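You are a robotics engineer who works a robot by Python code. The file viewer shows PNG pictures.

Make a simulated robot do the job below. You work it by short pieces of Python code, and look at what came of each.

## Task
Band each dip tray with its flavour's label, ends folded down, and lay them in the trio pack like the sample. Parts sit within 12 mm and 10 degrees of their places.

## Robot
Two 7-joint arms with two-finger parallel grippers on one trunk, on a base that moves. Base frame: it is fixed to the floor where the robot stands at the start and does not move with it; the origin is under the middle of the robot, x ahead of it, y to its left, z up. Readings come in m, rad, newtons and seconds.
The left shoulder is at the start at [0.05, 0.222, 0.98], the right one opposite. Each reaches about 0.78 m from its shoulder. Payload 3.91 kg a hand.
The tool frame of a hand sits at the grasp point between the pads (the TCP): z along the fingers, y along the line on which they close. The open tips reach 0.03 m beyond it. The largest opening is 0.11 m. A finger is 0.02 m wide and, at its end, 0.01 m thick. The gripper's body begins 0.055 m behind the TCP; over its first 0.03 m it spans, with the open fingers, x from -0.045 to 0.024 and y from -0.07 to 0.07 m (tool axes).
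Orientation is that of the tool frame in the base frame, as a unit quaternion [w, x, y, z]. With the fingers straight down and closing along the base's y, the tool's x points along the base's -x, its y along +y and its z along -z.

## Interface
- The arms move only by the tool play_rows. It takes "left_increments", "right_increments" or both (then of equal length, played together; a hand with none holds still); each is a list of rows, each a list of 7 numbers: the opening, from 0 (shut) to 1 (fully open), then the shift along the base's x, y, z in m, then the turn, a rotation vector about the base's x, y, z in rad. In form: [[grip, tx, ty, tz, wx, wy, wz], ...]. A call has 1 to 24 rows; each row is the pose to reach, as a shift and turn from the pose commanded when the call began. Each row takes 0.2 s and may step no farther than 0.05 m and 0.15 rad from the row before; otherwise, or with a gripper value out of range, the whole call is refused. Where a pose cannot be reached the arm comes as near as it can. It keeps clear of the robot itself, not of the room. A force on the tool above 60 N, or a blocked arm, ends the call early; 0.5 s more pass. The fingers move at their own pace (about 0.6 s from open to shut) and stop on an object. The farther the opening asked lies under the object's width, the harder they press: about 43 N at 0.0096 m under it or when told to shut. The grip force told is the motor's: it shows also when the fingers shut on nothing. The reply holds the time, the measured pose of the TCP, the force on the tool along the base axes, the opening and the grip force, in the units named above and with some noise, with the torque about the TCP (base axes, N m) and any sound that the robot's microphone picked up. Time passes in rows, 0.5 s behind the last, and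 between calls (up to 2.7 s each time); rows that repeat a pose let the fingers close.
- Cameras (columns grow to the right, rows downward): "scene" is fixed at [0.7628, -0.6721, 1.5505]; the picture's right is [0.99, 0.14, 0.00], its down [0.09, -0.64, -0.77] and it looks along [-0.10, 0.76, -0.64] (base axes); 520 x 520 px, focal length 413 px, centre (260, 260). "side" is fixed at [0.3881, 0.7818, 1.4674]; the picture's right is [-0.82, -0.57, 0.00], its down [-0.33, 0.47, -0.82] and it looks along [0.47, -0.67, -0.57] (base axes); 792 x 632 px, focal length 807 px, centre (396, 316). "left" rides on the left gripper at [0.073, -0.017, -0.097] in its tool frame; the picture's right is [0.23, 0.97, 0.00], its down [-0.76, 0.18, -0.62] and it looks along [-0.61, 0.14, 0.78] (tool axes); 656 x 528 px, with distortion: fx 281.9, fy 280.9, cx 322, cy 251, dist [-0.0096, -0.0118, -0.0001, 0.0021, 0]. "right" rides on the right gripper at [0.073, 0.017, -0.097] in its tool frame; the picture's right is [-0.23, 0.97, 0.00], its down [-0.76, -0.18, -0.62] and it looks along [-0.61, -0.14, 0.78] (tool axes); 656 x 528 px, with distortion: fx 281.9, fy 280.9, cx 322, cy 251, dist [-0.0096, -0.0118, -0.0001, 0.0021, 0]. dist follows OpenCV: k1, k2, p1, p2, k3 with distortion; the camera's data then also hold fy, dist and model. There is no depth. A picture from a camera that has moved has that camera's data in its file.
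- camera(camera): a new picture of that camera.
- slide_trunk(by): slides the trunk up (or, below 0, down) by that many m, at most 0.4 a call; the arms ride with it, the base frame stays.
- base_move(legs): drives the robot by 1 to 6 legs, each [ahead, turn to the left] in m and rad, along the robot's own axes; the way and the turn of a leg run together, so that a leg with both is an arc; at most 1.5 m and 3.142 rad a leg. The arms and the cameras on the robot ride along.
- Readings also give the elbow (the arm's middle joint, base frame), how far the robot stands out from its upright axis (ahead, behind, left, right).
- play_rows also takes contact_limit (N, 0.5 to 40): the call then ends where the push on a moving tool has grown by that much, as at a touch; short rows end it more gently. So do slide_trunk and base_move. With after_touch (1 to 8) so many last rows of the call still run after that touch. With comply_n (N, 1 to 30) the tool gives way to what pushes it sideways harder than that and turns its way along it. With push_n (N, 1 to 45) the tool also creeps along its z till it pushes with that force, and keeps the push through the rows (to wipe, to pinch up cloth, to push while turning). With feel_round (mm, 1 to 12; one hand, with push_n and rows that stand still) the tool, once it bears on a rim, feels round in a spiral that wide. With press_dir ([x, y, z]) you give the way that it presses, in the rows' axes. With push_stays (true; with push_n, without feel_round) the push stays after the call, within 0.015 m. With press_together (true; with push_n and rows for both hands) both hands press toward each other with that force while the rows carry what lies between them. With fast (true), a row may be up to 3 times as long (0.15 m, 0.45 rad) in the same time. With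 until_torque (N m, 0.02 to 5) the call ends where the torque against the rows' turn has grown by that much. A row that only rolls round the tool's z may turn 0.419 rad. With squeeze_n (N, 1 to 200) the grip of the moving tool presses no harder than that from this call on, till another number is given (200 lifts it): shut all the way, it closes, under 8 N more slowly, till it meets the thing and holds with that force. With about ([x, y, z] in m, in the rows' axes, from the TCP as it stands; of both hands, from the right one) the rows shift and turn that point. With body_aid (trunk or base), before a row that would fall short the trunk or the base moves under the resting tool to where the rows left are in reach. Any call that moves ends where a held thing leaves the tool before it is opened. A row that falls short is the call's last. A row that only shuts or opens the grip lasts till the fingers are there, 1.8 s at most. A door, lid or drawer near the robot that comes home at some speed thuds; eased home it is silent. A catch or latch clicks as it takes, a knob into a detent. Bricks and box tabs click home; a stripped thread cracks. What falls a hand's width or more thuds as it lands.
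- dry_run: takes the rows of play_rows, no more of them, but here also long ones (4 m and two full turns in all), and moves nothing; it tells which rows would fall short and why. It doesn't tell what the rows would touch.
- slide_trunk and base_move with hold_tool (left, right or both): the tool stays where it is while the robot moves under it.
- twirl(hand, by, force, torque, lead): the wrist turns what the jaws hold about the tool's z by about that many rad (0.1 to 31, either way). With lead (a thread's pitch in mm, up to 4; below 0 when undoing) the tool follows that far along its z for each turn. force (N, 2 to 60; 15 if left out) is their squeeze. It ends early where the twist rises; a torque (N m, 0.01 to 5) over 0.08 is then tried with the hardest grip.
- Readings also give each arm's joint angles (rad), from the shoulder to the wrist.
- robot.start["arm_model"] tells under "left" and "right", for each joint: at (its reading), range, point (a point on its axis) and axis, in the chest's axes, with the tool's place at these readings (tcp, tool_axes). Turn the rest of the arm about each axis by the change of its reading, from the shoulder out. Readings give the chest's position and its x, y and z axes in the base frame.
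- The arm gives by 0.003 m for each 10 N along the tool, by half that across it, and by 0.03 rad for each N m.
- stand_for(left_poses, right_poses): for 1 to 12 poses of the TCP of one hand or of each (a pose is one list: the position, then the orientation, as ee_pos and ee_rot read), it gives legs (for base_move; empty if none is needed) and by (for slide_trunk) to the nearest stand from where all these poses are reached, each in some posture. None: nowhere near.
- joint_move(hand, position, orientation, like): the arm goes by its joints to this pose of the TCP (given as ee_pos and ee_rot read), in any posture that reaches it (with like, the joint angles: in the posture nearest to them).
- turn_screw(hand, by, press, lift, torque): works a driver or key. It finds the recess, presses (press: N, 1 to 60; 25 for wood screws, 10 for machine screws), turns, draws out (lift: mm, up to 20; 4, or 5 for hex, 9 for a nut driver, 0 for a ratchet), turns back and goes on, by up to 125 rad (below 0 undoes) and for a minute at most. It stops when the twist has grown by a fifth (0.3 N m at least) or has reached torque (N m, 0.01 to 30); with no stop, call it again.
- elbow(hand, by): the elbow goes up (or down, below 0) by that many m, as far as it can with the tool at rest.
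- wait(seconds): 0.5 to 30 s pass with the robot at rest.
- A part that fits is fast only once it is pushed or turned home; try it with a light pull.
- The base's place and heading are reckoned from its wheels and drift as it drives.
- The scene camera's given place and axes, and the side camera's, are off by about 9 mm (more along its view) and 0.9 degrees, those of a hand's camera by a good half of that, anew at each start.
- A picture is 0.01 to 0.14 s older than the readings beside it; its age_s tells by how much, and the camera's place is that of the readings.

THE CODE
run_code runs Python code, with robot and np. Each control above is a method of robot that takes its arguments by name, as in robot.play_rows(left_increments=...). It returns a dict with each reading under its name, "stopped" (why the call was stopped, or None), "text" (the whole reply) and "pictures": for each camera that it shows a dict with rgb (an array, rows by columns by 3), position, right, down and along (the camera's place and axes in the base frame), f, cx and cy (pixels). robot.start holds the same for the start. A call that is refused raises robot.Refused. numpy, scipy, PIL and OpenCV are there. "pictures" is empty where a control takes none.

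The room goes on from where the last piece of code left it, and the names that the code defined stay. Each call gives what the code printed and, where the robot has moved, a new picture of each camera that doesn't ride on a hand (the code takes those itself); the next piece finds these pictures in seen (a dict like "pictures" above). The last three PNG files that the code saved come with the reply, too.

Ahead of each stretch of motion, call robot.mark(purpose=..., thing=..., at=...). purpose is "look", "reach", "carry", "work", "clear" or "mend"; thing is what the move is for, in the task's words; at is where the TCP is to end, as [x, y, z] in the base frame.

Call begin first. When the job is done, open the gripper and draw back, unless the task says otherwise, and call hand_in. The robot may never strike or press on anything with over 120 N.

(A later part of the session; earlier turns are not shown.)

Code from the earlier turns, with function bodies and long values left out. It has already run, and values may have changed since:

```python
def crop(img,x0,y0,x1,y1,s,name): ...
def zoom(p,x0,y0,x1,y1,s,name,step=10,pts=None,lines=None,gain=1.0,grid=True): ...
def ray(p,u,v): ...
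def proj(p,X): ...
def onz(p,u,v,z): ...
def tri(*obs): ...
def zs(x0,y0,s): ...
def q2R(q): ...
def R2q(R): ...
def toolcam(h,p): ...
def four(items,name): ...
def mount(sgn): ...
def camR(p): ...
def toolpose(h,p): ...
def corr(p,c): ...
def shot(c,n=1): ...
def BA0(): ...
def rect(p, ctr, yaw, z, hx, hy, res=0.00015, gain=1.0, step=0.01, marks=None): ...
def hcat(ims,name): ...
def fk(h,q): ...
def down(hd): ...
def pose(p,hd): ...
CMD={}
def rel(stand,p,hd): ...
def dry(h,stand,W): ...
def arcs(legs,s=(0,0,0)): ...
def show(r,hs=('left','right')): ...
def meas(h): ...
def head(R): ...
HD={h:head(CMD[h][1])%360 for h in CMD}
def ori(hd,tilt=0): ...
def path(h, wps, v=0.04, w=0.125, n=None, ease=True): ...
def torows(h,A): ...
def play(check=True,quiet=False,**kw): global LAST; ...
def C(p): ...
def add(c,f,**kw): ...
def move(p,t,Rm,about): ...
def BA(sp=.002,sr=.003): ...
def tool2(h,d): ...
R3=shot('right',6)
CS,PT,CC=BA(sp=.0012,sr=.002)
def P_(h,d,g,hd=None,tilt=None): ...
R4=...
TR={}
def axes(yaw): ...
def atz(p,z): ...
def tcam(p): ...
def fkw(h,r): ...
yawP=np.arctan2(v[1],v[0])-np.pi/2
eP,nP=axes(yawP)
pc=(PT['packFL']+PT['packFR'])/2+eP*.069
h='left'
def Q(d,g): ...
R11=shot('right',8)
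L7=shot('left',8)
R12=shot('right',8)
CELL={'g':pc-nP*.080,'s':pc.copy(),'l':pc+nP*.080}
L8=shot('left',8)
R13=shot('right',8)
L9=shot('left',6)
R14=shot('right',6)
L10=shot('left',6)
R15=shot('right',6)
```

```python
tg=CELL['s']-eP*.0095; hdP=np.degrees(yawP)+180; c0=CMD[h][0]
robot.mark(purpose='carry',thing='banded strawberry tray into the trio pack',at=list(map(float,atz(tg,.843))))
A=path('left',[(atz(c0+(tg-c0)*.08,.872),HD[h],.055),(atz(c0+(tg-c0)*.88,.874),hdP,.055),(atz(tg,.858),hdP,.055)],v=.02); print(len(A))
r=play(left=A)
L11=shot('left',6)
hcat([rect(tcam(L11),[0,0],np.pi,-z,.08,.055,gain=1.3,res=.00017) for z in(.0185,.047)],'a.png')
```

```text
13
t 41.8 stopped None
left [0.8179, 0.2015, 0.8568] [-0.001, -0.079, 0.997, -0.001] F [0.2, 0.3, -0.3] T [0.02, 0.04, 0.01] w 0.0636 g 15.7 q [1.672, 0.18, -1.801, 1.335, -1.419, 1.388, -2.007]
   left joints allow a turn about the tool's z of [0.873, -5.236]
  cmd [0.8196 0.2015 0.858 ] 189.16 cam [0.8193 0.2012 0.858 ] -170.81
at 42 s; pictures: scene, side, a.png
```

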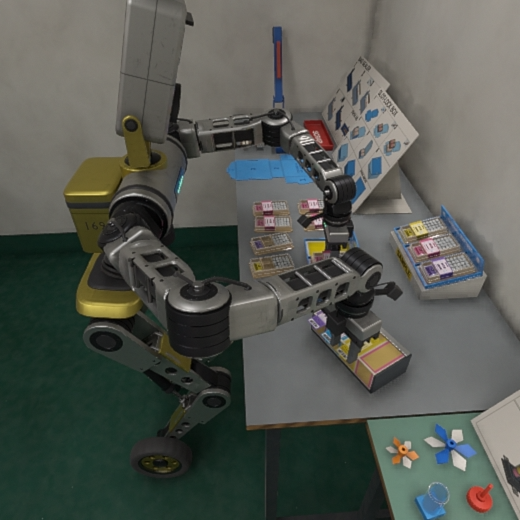

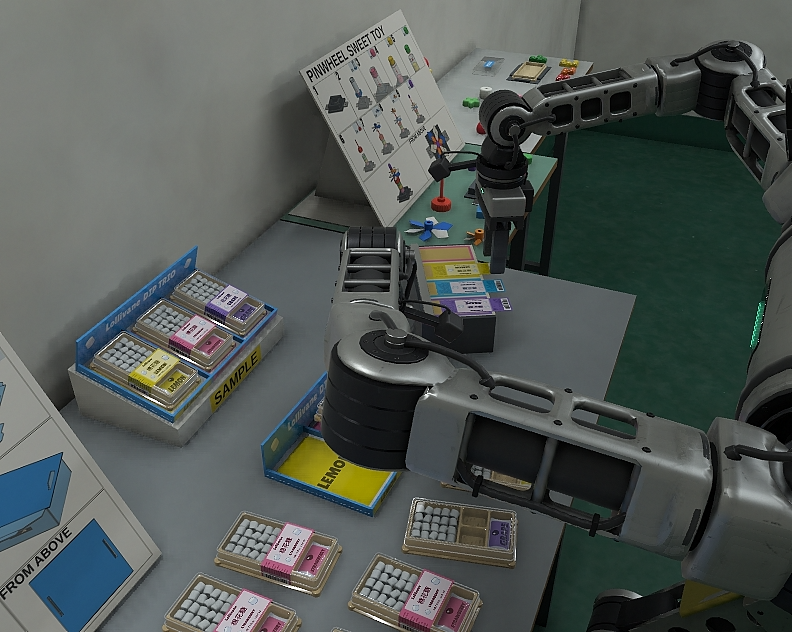

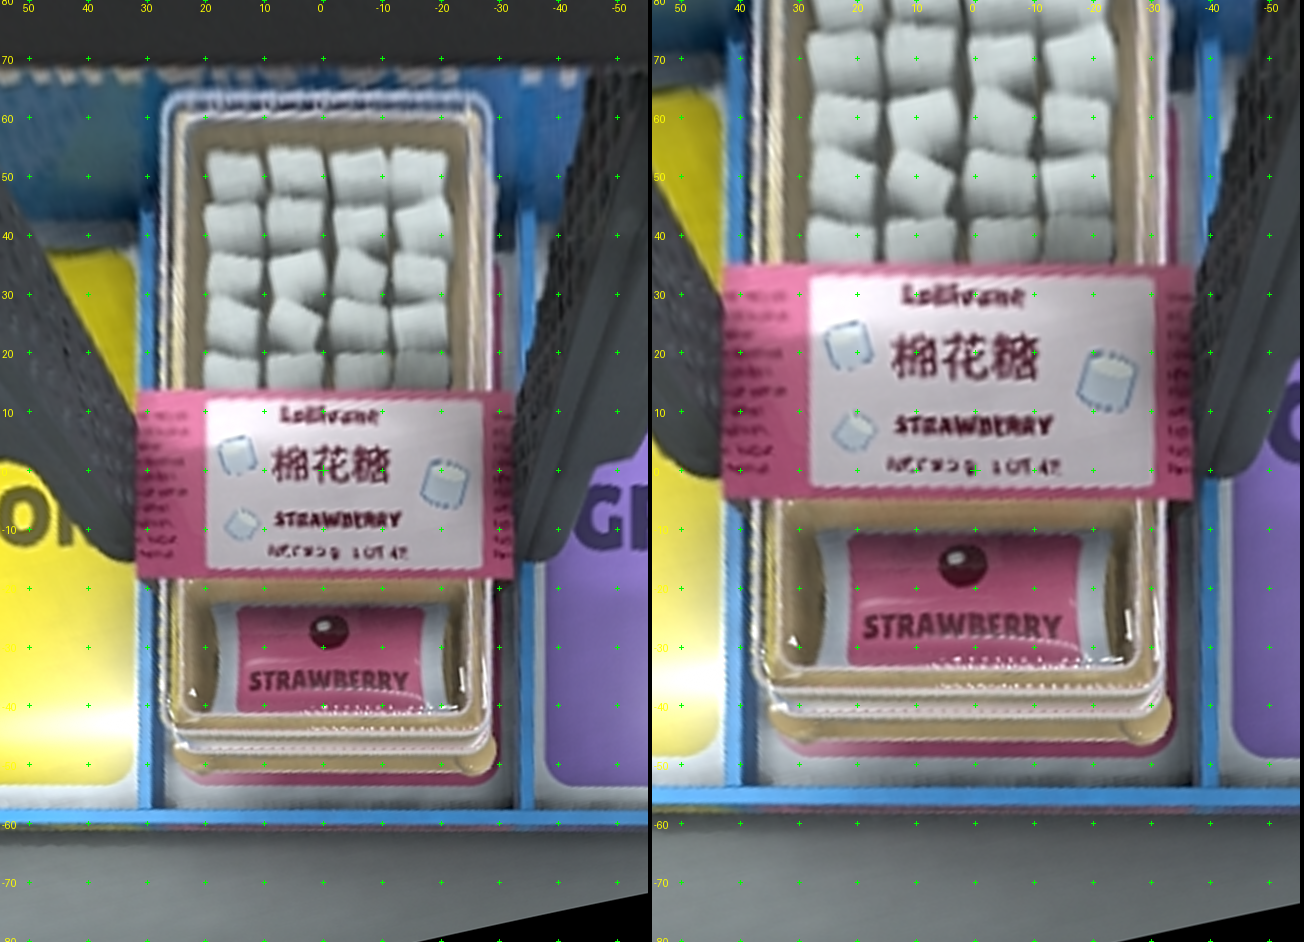

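```python
h='left'
r=play(left=[P_(h,[0,.7,z],.055) for z in(4,8.5,11.5,13,14.2,15.2,16.2)],contact_limit=3)
L12=shot('left',4)
if r['stopped'] or r['left_force'][2]>1.5:
    robot.mark(purpose='clear',thing='banded strawberry tray',at=[.76,.40,.93])
    r=play(left=[P_(h,[0,0,0],.073),P_(h,[0,0,0],.073),P_(h,[0,0,-8],.073),P_(h,[0,0,-26],.073)])
L13=shot('left',6)
hcat([rect(tcam(L12),[0,0],np.pi,-.0185,.08,.055,gain=1.3,res=.00017),rect(tcam(L13),[0,0],np.pi,-.0445,.08,.055,gain=1.3,res=.00017)],'a.png')
```

```text
t 44.0 stopped stopped in row 7 (left hand): the force on the tool changed by as much as was asked; the commanded pose now lies on the row's line, as far along as the tool got
left [0.8204, 0.2009, 0.8424] [-0.001, -0.079, 0.997, -0.001] F [-0.7, -0.7, 1.9] T [-0.04, -0.02, -0.04] w 0.0636 g 16.0 q [1.646, 0.175, -1.813, 1.325, -1.438, 1.367, -2.011]
   left joints allow a turn about the tool's z of [0.873, -5.061]
   stopped in row 7 (left hand) the force on the tool changed by as much as was asked; the commanded pose now lies on the row's line, as far along as the tool got
  cmd [0.8202 0.2019 0.8433] 189.13 cam [0.8199 0.2029 0.8443] -170.87
t 45.2 stopped None
left [0.8179, 0.2011, 0.8679] [-0.001, -0.079, 0.997, -0.001] F [0.5, -0.5, -0.1] T [-0.01, -0.03, -0.01] w 0.0726 g 0.0 q [1.686, 0.185, -1.785, 1.339, -1.41, 1.408, -2.007]
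   left joints allow a turn about the tool's z of [0.873, -5.236]
  cmd [0.8202 0.2019 0.8693] 189.13 cam [0.8191 0.202  0.8689] -170.87
at 45 s; pictures: scene, side, a.png
```

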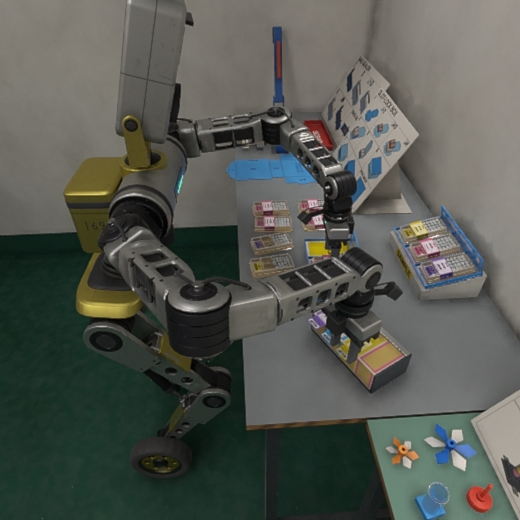

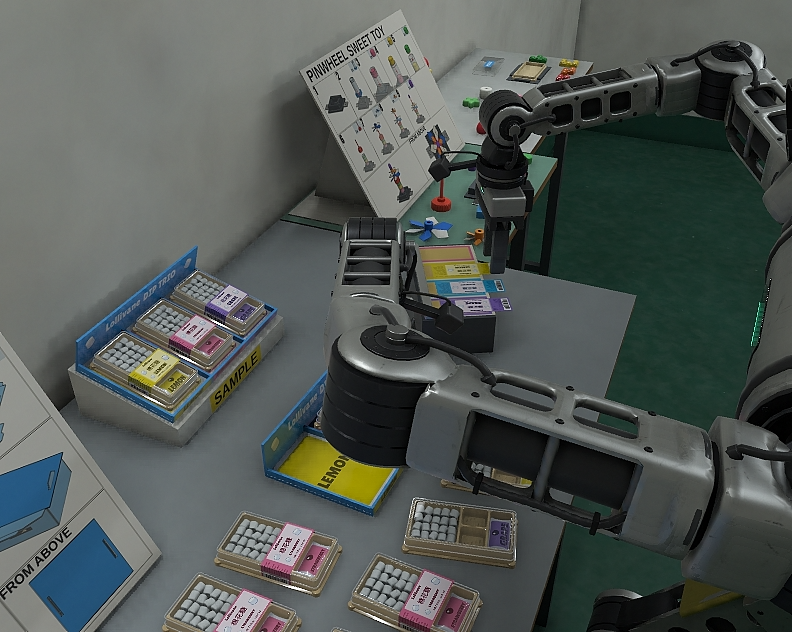

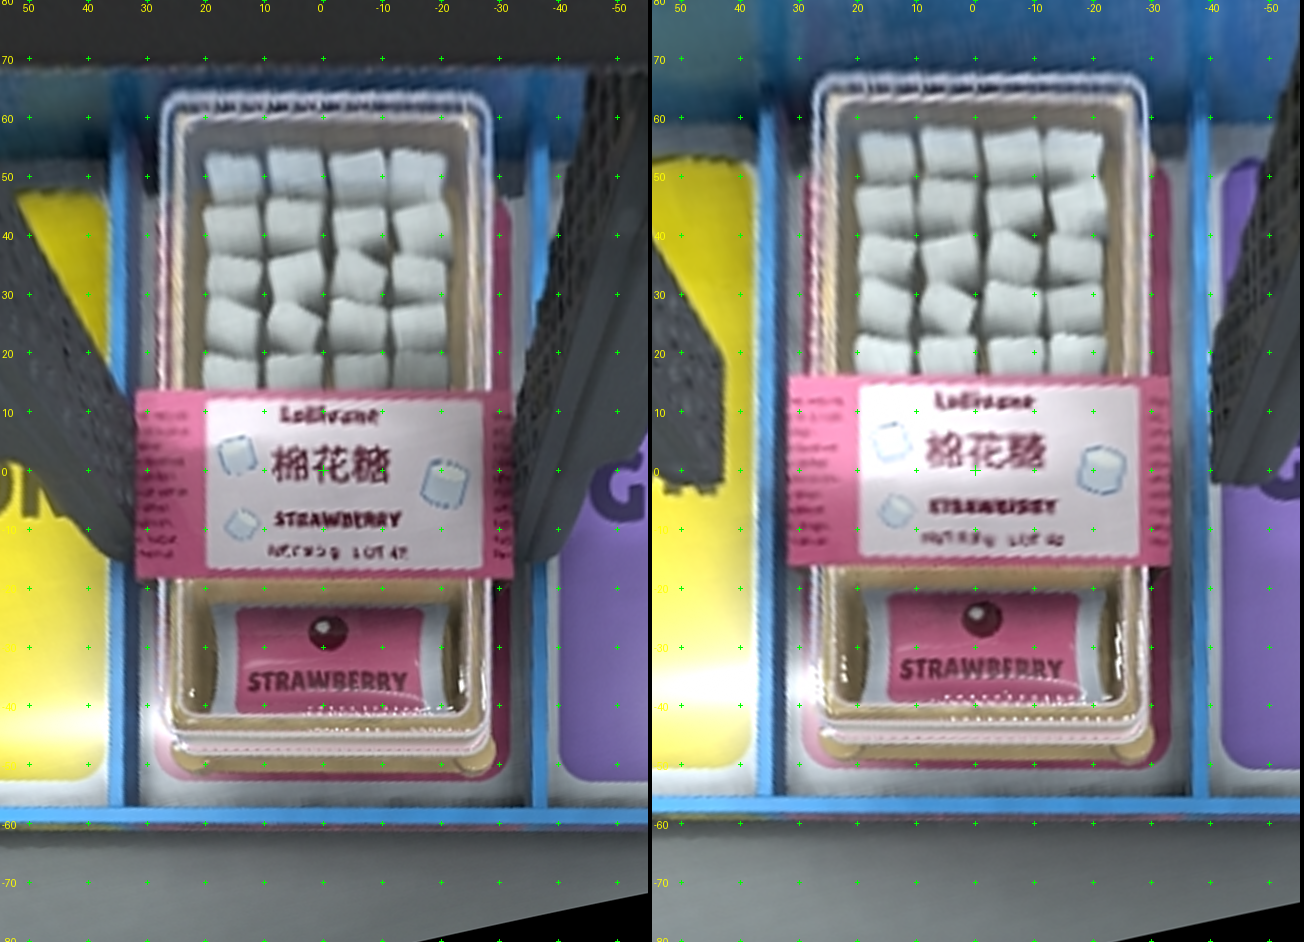

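```python
A=path('left',[([.812,.235,.895],190,.067),([.76,.41,.93],195,.067)],v=.04); print(len(A))
r=play(left=A); show(r,['right'])
R16=shot('right',6); print(toolpose('right',R16)[0],head(toolpose('right',R16)[1]),CMD['right'][0],HD['right'])
hcat([rect(tcam(p),[.04,0],np.pi/2,-.0375,.05,.055,gain=1.2,res=.00017) for p in(R3,R16)],'a.png')
S2=shot('side',6); zoom(S2,250,320,470,525,5,'b.png',gain=1.3,step=20)
```

```text
8
t 47.1 stopped None
left [0.7567, 0.4102, 0.9271] [0.001, -0.129, 0.992, 0.001] F [0.0, 0.2, -0.1] T [0.01, -0.02, 0.0] w 0.0689 g 0.1 q [1.848, 0.845, -1.787, 1.744, -1.393, 1.531, -2.162]
   left joints allow a turn about the tool's z of [0.873, -5.236]
  cmd [0.76 0.41 0.93] 195.0 cam [0.7577 0.4106 0.9289] -165.15
t 47.1 stopped None
right [0.8433, -0.1288, 0.8983] [0.001, 0.939, 0.345, 0.001] F [-0.1, 0.4, -0.7] T [0.01, -0.02, 0.01] w 0.0397 g 0.1 q [1.991, 1.014, -2.084, 1.684, -1.37, 1.4, 0.047]
   left joints allow a turn about the tool's z of [0.873, -5.236]
[ 0.8429 -0.1301  0.8989] 40.27308386321258 [ 0.8453 -0.1265  0.898 ] 39.87
at 47 s; pictures: scene, side, a.png, b.png
```

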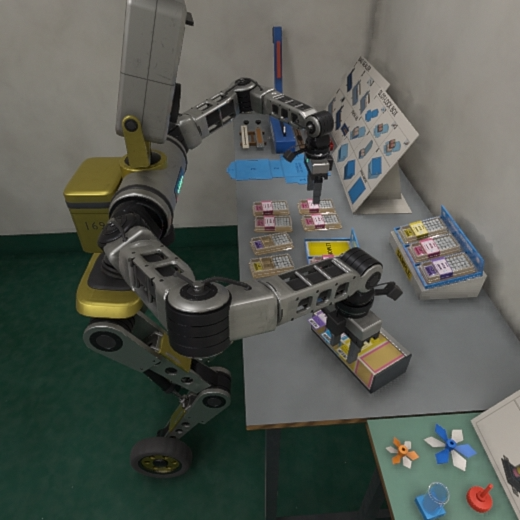

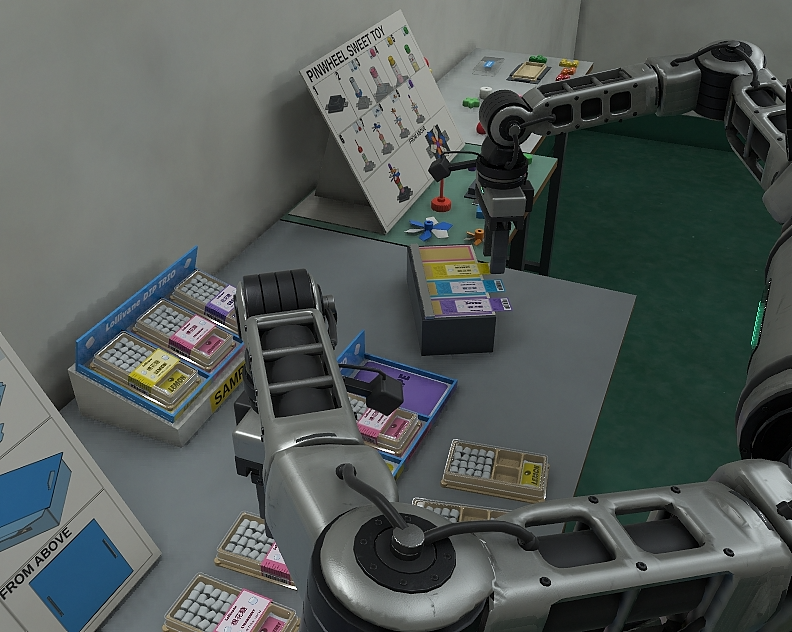

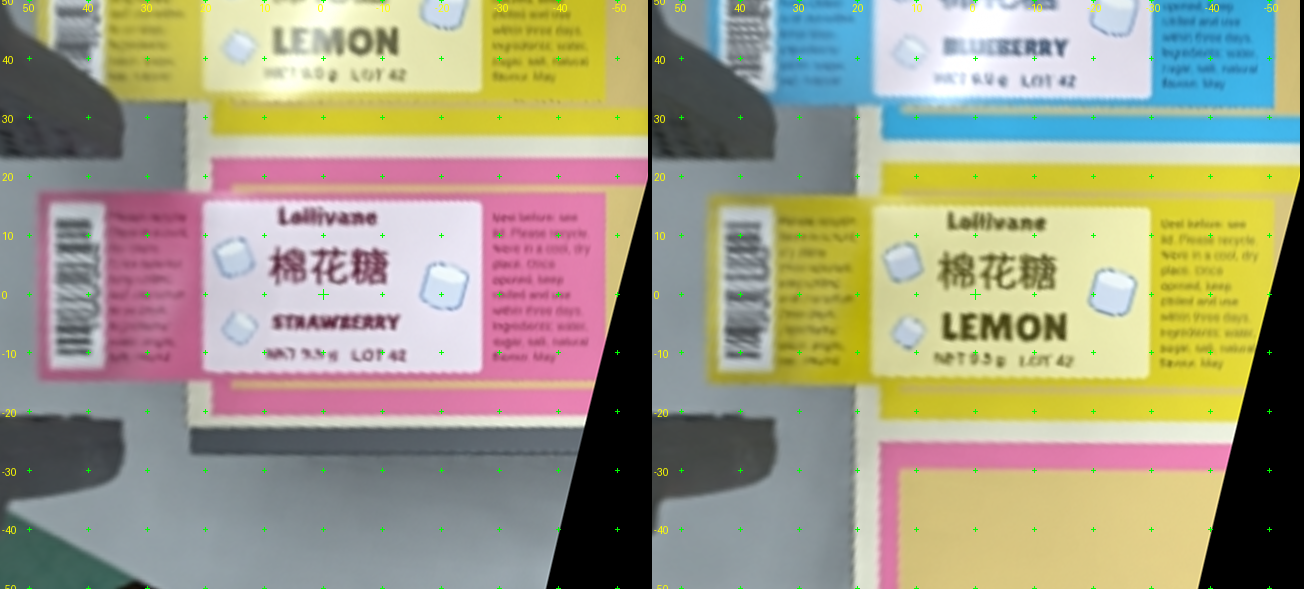

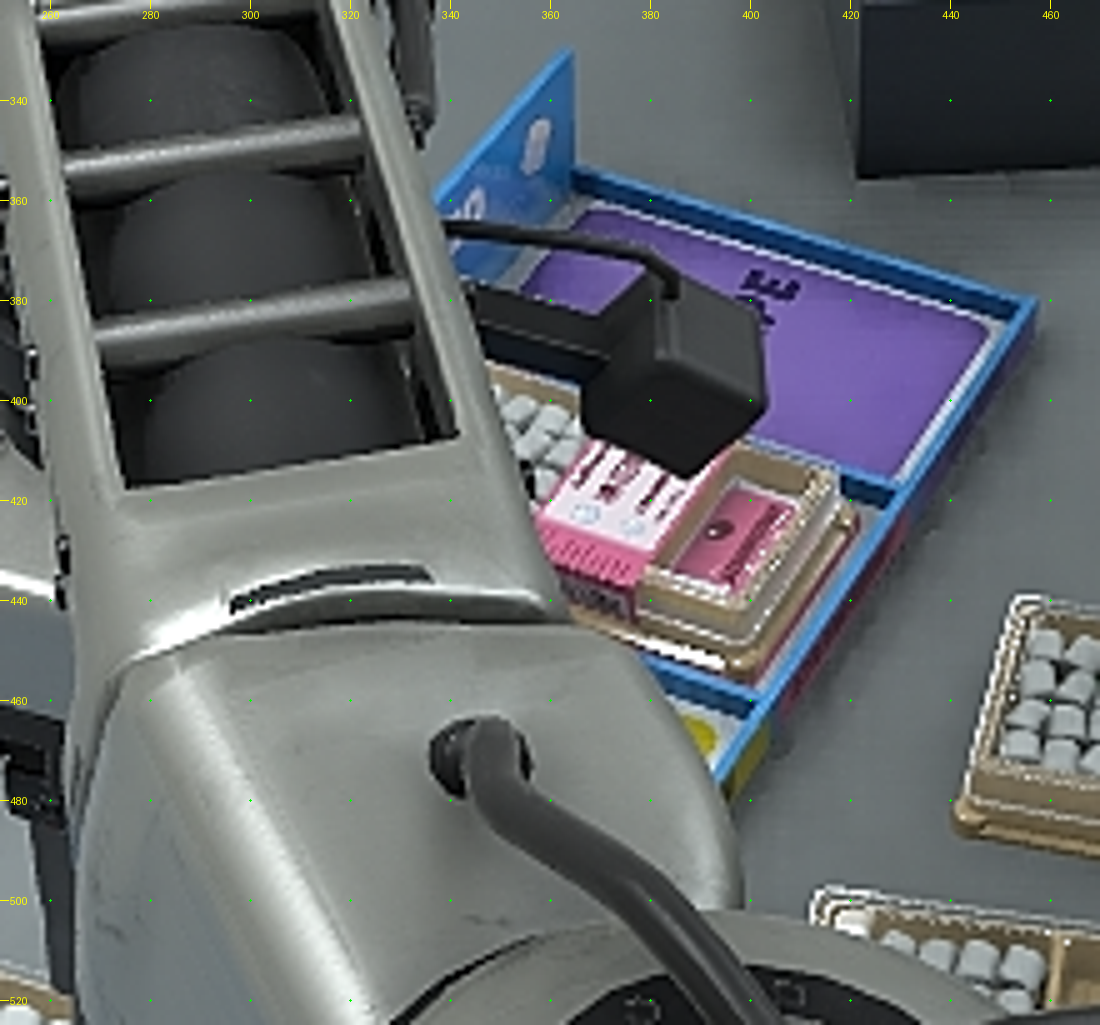

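```python
h='right'
robot.mark(purpose='reach',thing='lemon label',at=list(map(float,tool2(h,[0,0,13.5]))))
r=play(right=[P_(h,[0,0,z],.040) for z in(3,8,13.5)],contact_limit=4)
R17=shot('right',6)
hcat([rect(tcam(p),[.04,0],np.pi/2,-.024,.05,.055,gain=1.2,res=.00017) for p in(R4,R17)],'a.png')
hcat([rect(CC[c],TR[f][0],TR[f][1],.8183,.08,.04,gain=1.2,res=.00024) for f in'lg' for c in('S','R1')],'b.png')
```

```text
t 48.1 stopped None
right [0.8439, -0.128, 0.8833] [0.001, 0.939, 0.345, 0.0] F [0.3, 0.5, 0.1] T [-0.01, -0.01, -0.03] w 0.0397 g 0.0 q [1.962, 1.011, -2.089, 1.686, -1.388, 1.37, 0.054]
   right joints allow a turn about the tool's z of [2.967, -2.967]
  cmd [ 0.8453 -0.1265  0.8845] 39.87 cam [ 0.8435 -0.129   0.8849] 40.3
at 48 s; pictures: scene, side, a.png, b.png
```

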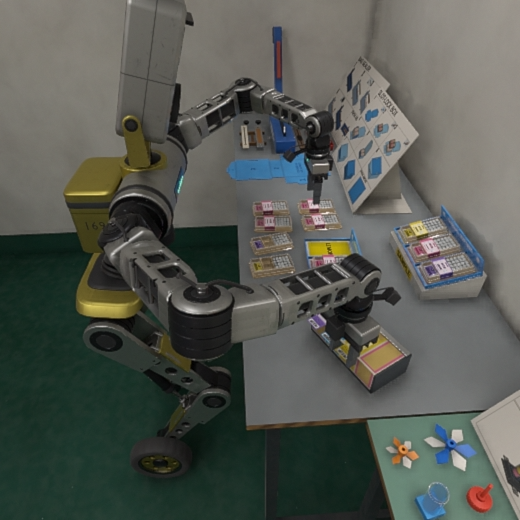

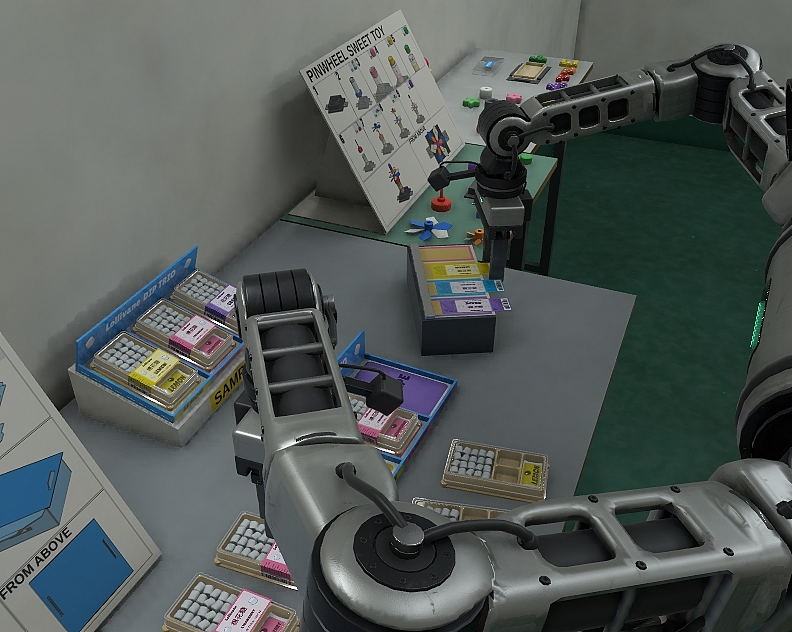

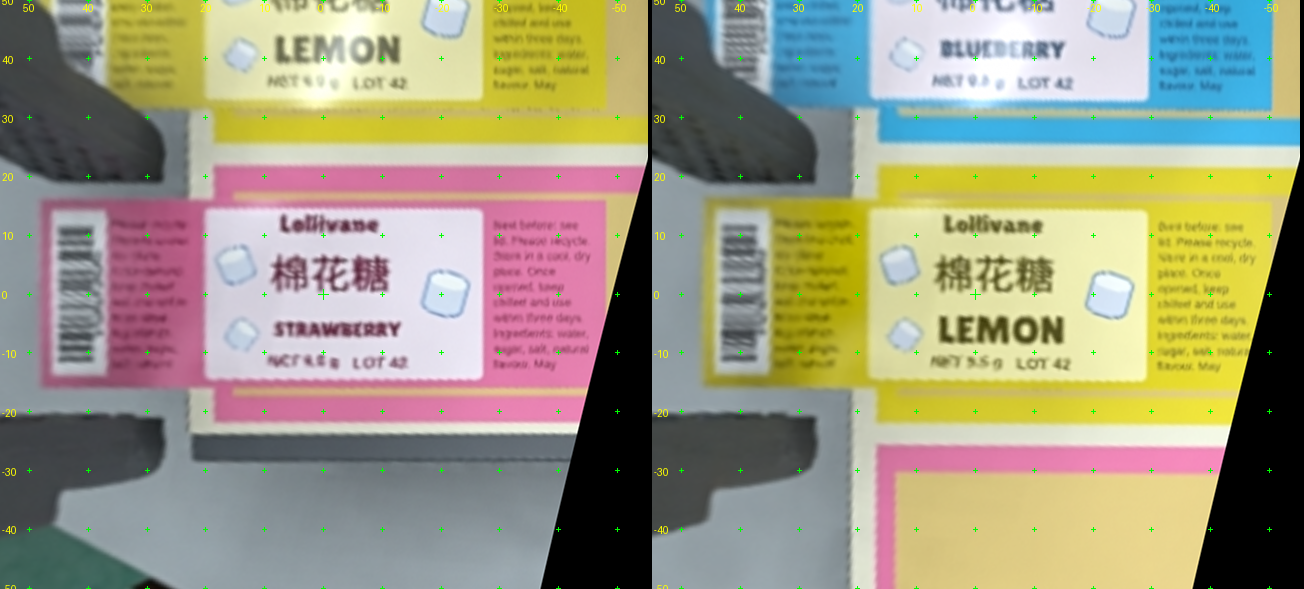

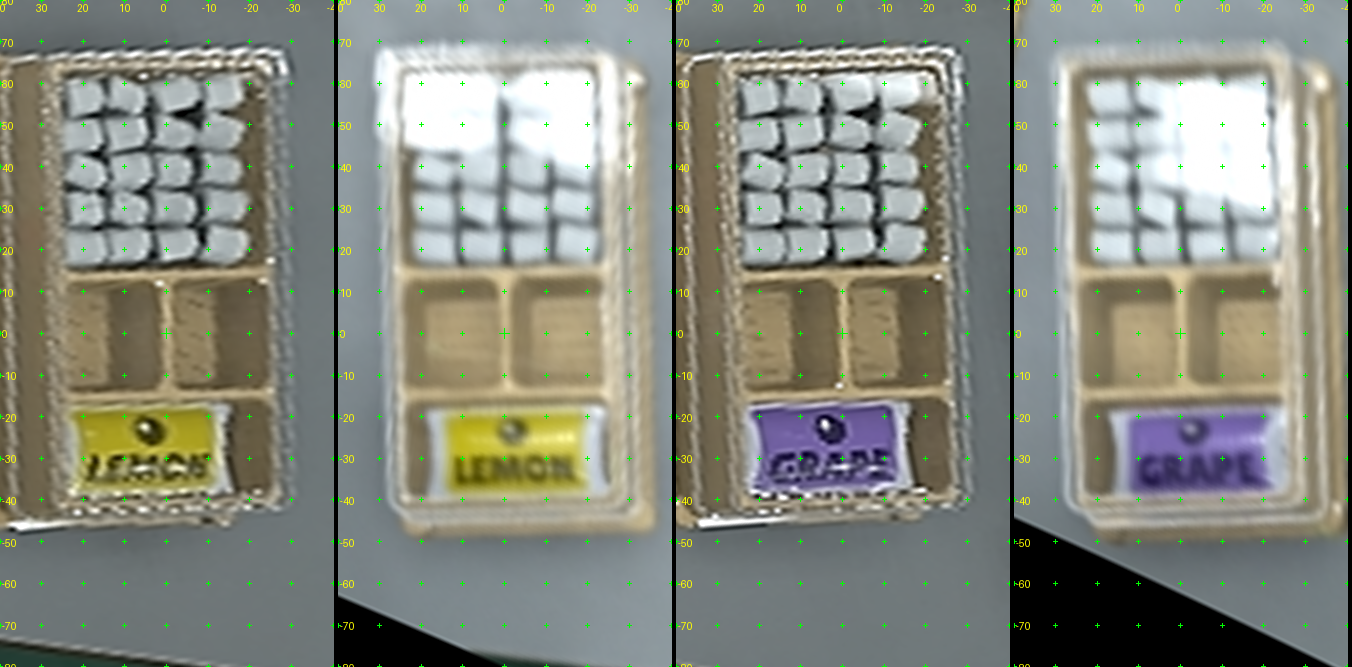

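```python
TR['l'][1]+=np.radians(1.9); TR['g'][1]+=np.radians(1.8)
r=play(right=[P_(h,[2,-.4,0],.040)]+[P_(h,[2,-.4,0],.030)]*3,squeeze_n=4)
R18=shot('right',4)
assert .0308<r['right_grip_width']<.033
robot.mark(purpose='work',thing='lemon label: peel it off the liner',at=list(map(float,tool2(h,[-4,0,-8]))))
r=play(right=[P_(h,[-1,0,-2],.030),P_(h,[-2.5,0,-5],.030),P_(h,[-4,0,-9],.030)],contact_limit=6)
R19=shot('right',4)
hcat([rect(tcam(p),[.04,0],np.pi/2,-.024,.07,.055,gain=1.2,res=.00017) for p in(R18,R19)],'a.png')
```

```text
t 49.2 stopped None
right [0.8458, -0.1276, 0.8832] [0.001, 0.939, 0.345, 0.0] F [0.4, -0.8, -0.1] T [0.02, 0.0, -0.05] w 0.0317 g 4.9 q [1.958, 1.005, -2.087, 1.677, -1.386, 1.368, 0.052]
   left_mean force [0.23, -0.33, 0.05]
   right_mean force [-0.05, 0.27, 0.21]
   right joints allow a turn about the tool's z of [2.967, -2.967]
  cmd [ 0.8466 -0.1249  0.8845] 39.87 cam [ 0.8456 -0.1269  0.8832] 40.15
t 50.2 stopped None
right [0.8419, -0.1289, 0.8927] [0.001, 0.939, 0.345, 0.001] F [0.7, 0.3, 0.1] T [0.02, 0.04, -0.01] w 0.0317 g 4.8 q [1.979, 1.021, -2.08, 1.693, -1.382, 1.395, 0.052]
   right joints allow a turn about the tool's z of [2.967, -2.967]
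  cmd [ 0.8435 -0.1275  0.8935] 39.87 cam [ 0.8409 -0.1293  0.8945] 40.28
at 50 s; pictures: scene, side, a.png
```

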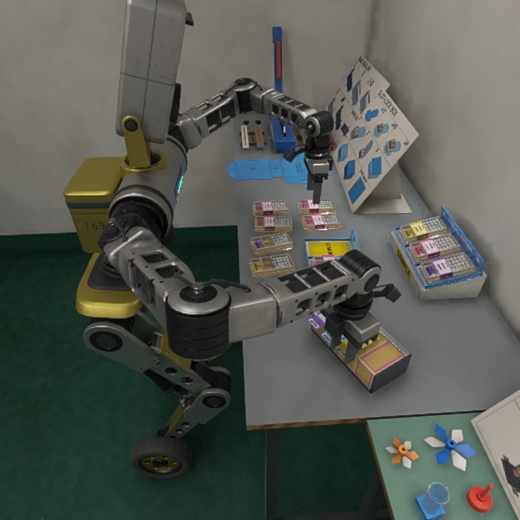

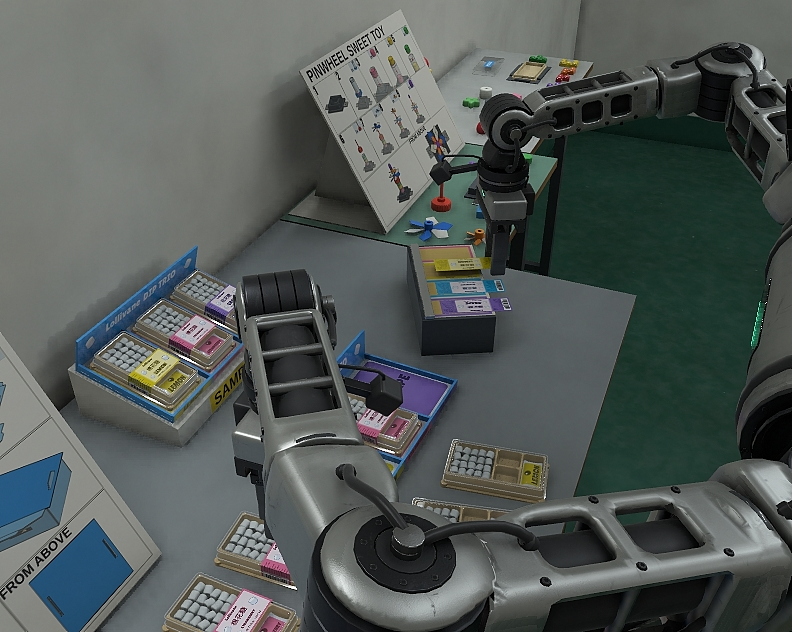

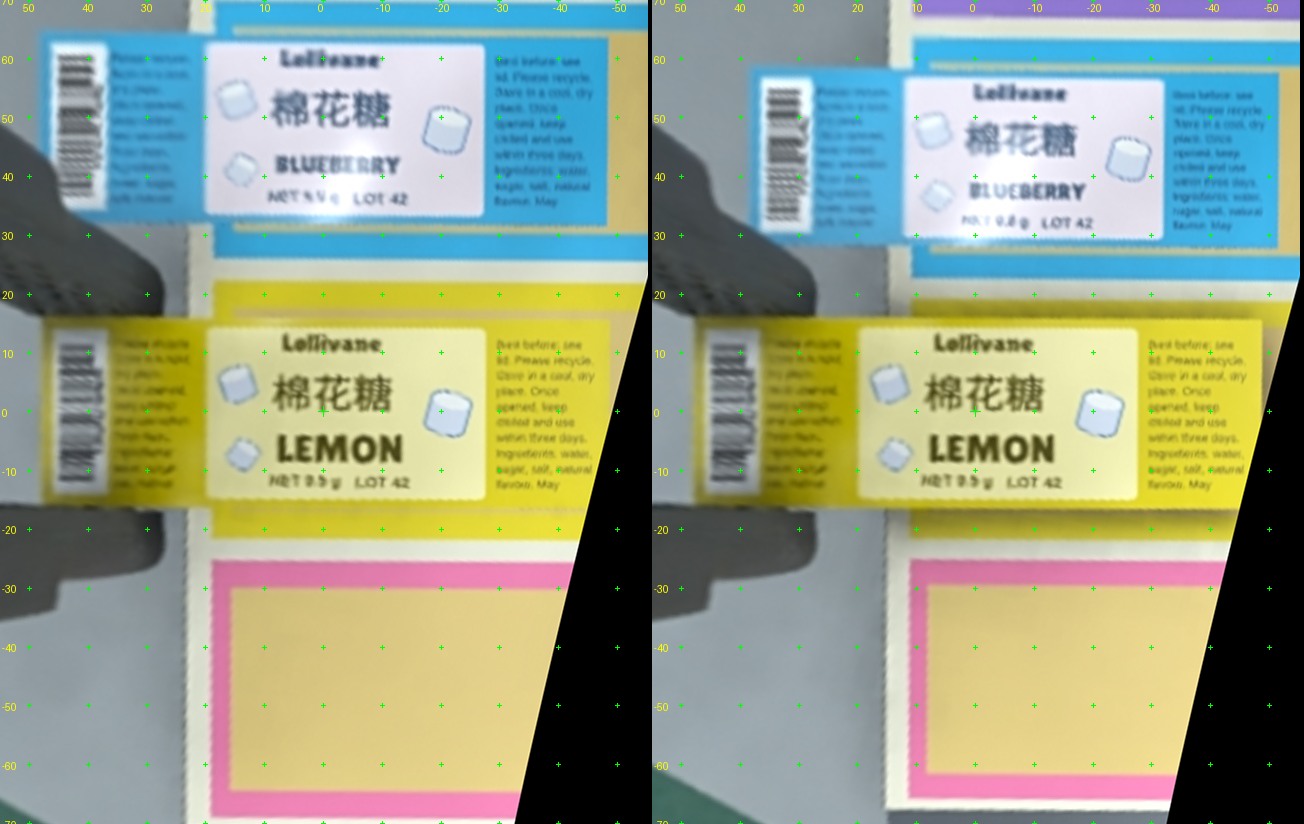

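```python
ex,ey=axes(TR['l'][1]); pl=TR['l'][0]+ey*.041+ex*.0005; hd=np.degrees(TR['l'][1])-90
robot.mark(purpose='carry',thing='lemon label onto the lemon dip tray',at=list(map(float,atz(pl,.845))))
A=path('right',[([.828,-.112,.918],33,.030),([.675,.165,.905],-52,.030),(atz(pl,.861),hd,.030)],v=.035,w=.13)
A=np.vstack([A,np.r_[atz(pl,.857),hd,.030,0]]); print(len(A))
r=play(right=A)
R20=shot('right',6)
zz=r['right_ee_pos'][2]-.8207
hcat([rect(tcam(R20),[.04,0],np.pi/2,-z,.08,.055,gain=1.2,res=.00016) for z in(zz,.024)],'a.png'); print(zz)
```

```text
18
t 54.3 stopped None
right [0.6346, 0.2135, 0.8567] [0.001, 0.829, -0.559, 0.001] F [0.6, 1.2, -0.1] T [0.01, 0.01, -0.03] w 0.0317 g 5.3 q [2.115, -0.063, -2.103, 1.908, -1.133, 0.923, 3.005]
   right joints allow a turn about the tool's z of [0.349, -6.109]
  cmd [0.6365 0.2171 0.857 ] -68.56 cam [0.6349 0.2129 0.8577] -67.99
0.03600000000000003
at 54 s; pictures: scene, side, a.png
```

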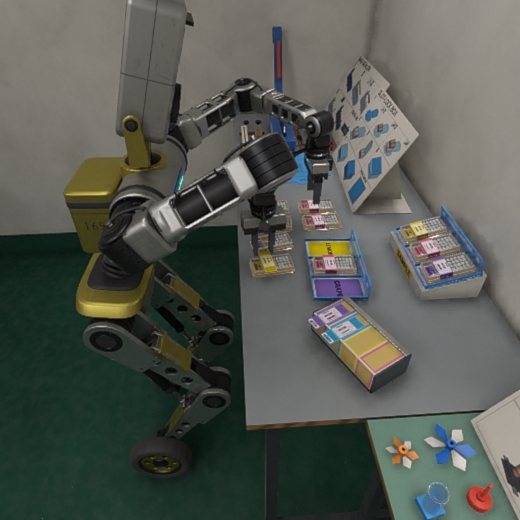

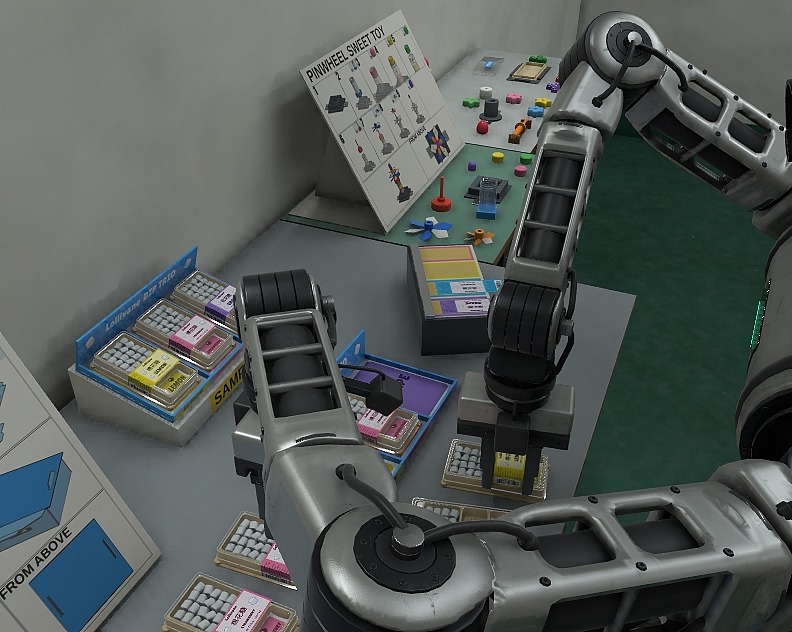

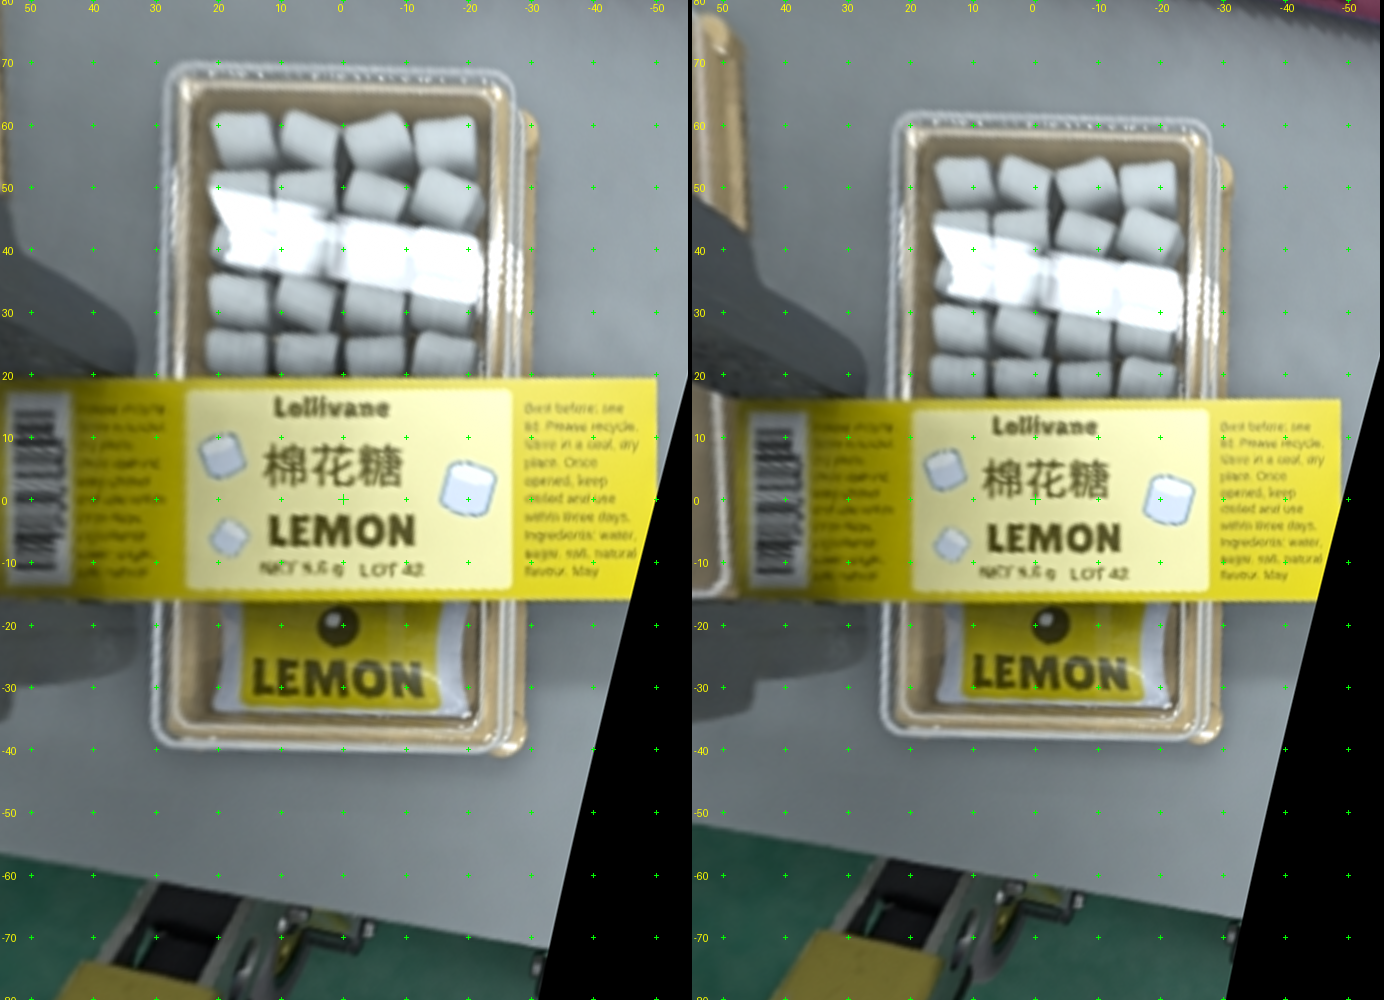

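```python
hd=HD[h]-1.2
r=play(right=[P_(h,[-1.3,-2.4,2.5],.030,hd),P_(h,[-1.6,-3,6],.030,hd)],contact_limit=3)
R21=shot('right',6)
zz=.031
hcat([rect(tcam(R21),[.04,0],np.pi/2,-z,.08,.055,gain=1.2,res=.00016) for z in(zz,)],'a.png')
```

```text
t 55.0 stopped None
right [0.6365, 0.2171, 0.8509] [0.002, 0.821, -0.571, -0.001] F [0.1, 0.0, -0.3] T [0.02, 0.01, 0.01] w 0.0317 g 5.4 q [2.128, -0.096, -2.14, 1.885, -1.101, 0.88, 3.011]
   right joints allow a turn about the tool's z of [0.349, -6.109]
  cmd [0.6388 0.2197 0.851 ] -69.76 cam [0.6375 0.217  0.8492] -69.61
at 55 s; pictures: scene, side, a.png
```

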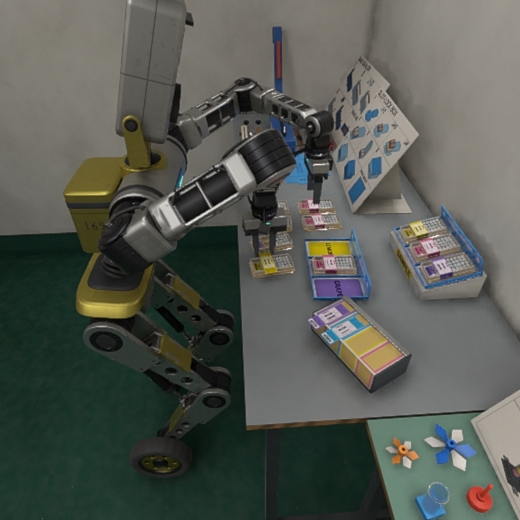

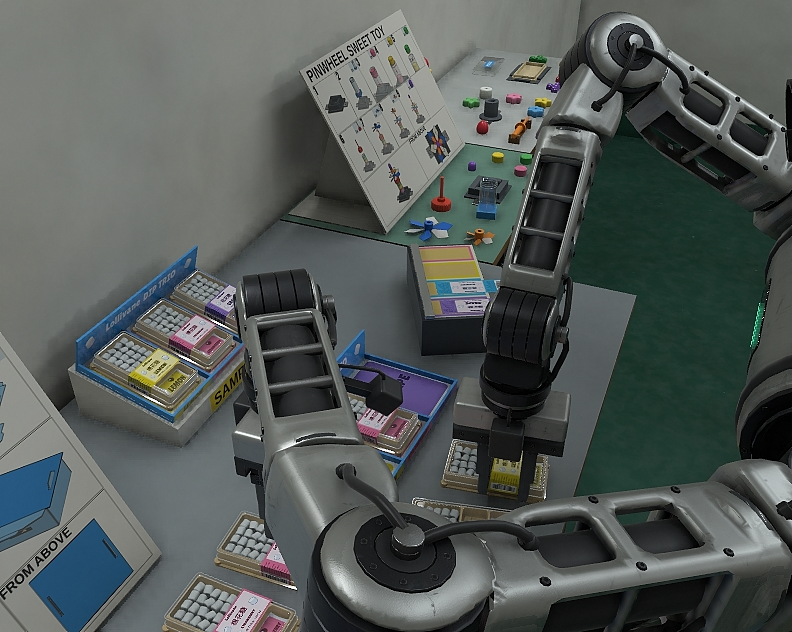

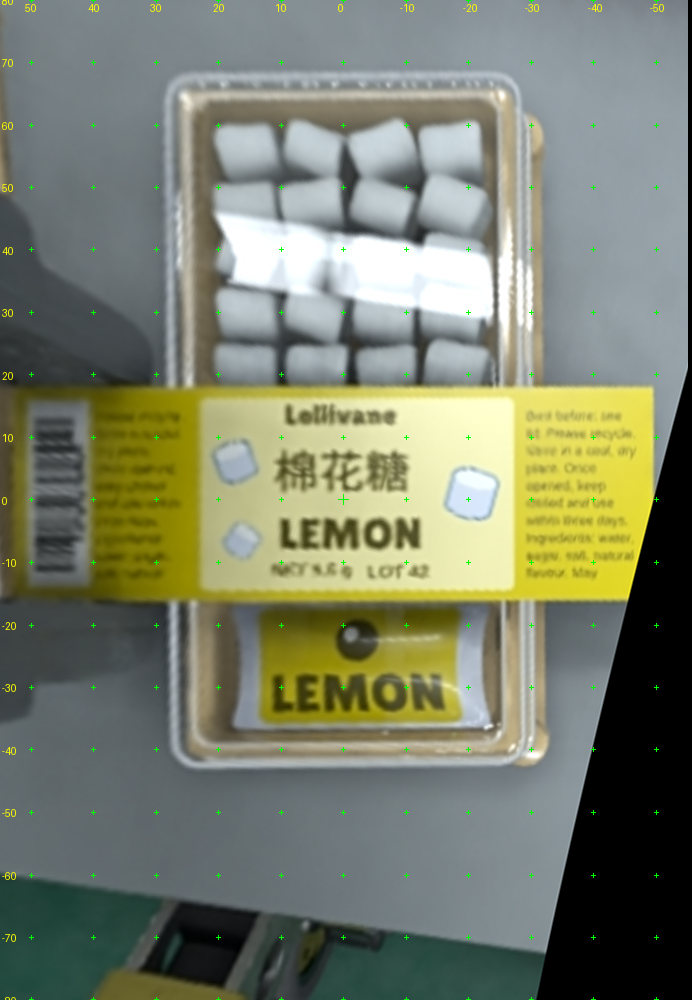

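```python
hd=HD[h]+.2
r=play(right=[P_(h,[-.1,-.5,z],.030,hd) for z in(2.5,4.5,5.7,6.5,7.2,7.8)],contact_limit=2.5)
R22=shot('right',6); hcat([rect(tcam(R22),[.04,0],np.pi/2,-.024,.08,.06,gain=1.2,res=.00016)],'a.png')
```

```text
t 57.2 stopped stopped in row 6 (right hand): the force on the tool changed by as much as was asked; the commanded pose now lies on the row's line, as far along as the tool got
right [0.6372, 0.2173, 0.843] [0.001, 0.824, -0.567, -0.001] F [0.3, -0.1, 1.2] T [-0.02, -0.02, -0.01] w 0.0317 g 4.8 q [2.112, -0.105, -2.154, 1.876, -1.115, 0.869, 3.004]
   right joints allow a turn about the tool's z of [0.349, -6.109]
   stopped in row 6 (right hand) the force on the tool changed by as much as was asked; the commanded pose now lies on the row's line, as far along as the tool got
  cmd [0.6383 0.217  0.8438] -69.04 cam [0.6395 0.2167 0.8446] -69.04
at 57 s; pictures: scene, side, a.png
```

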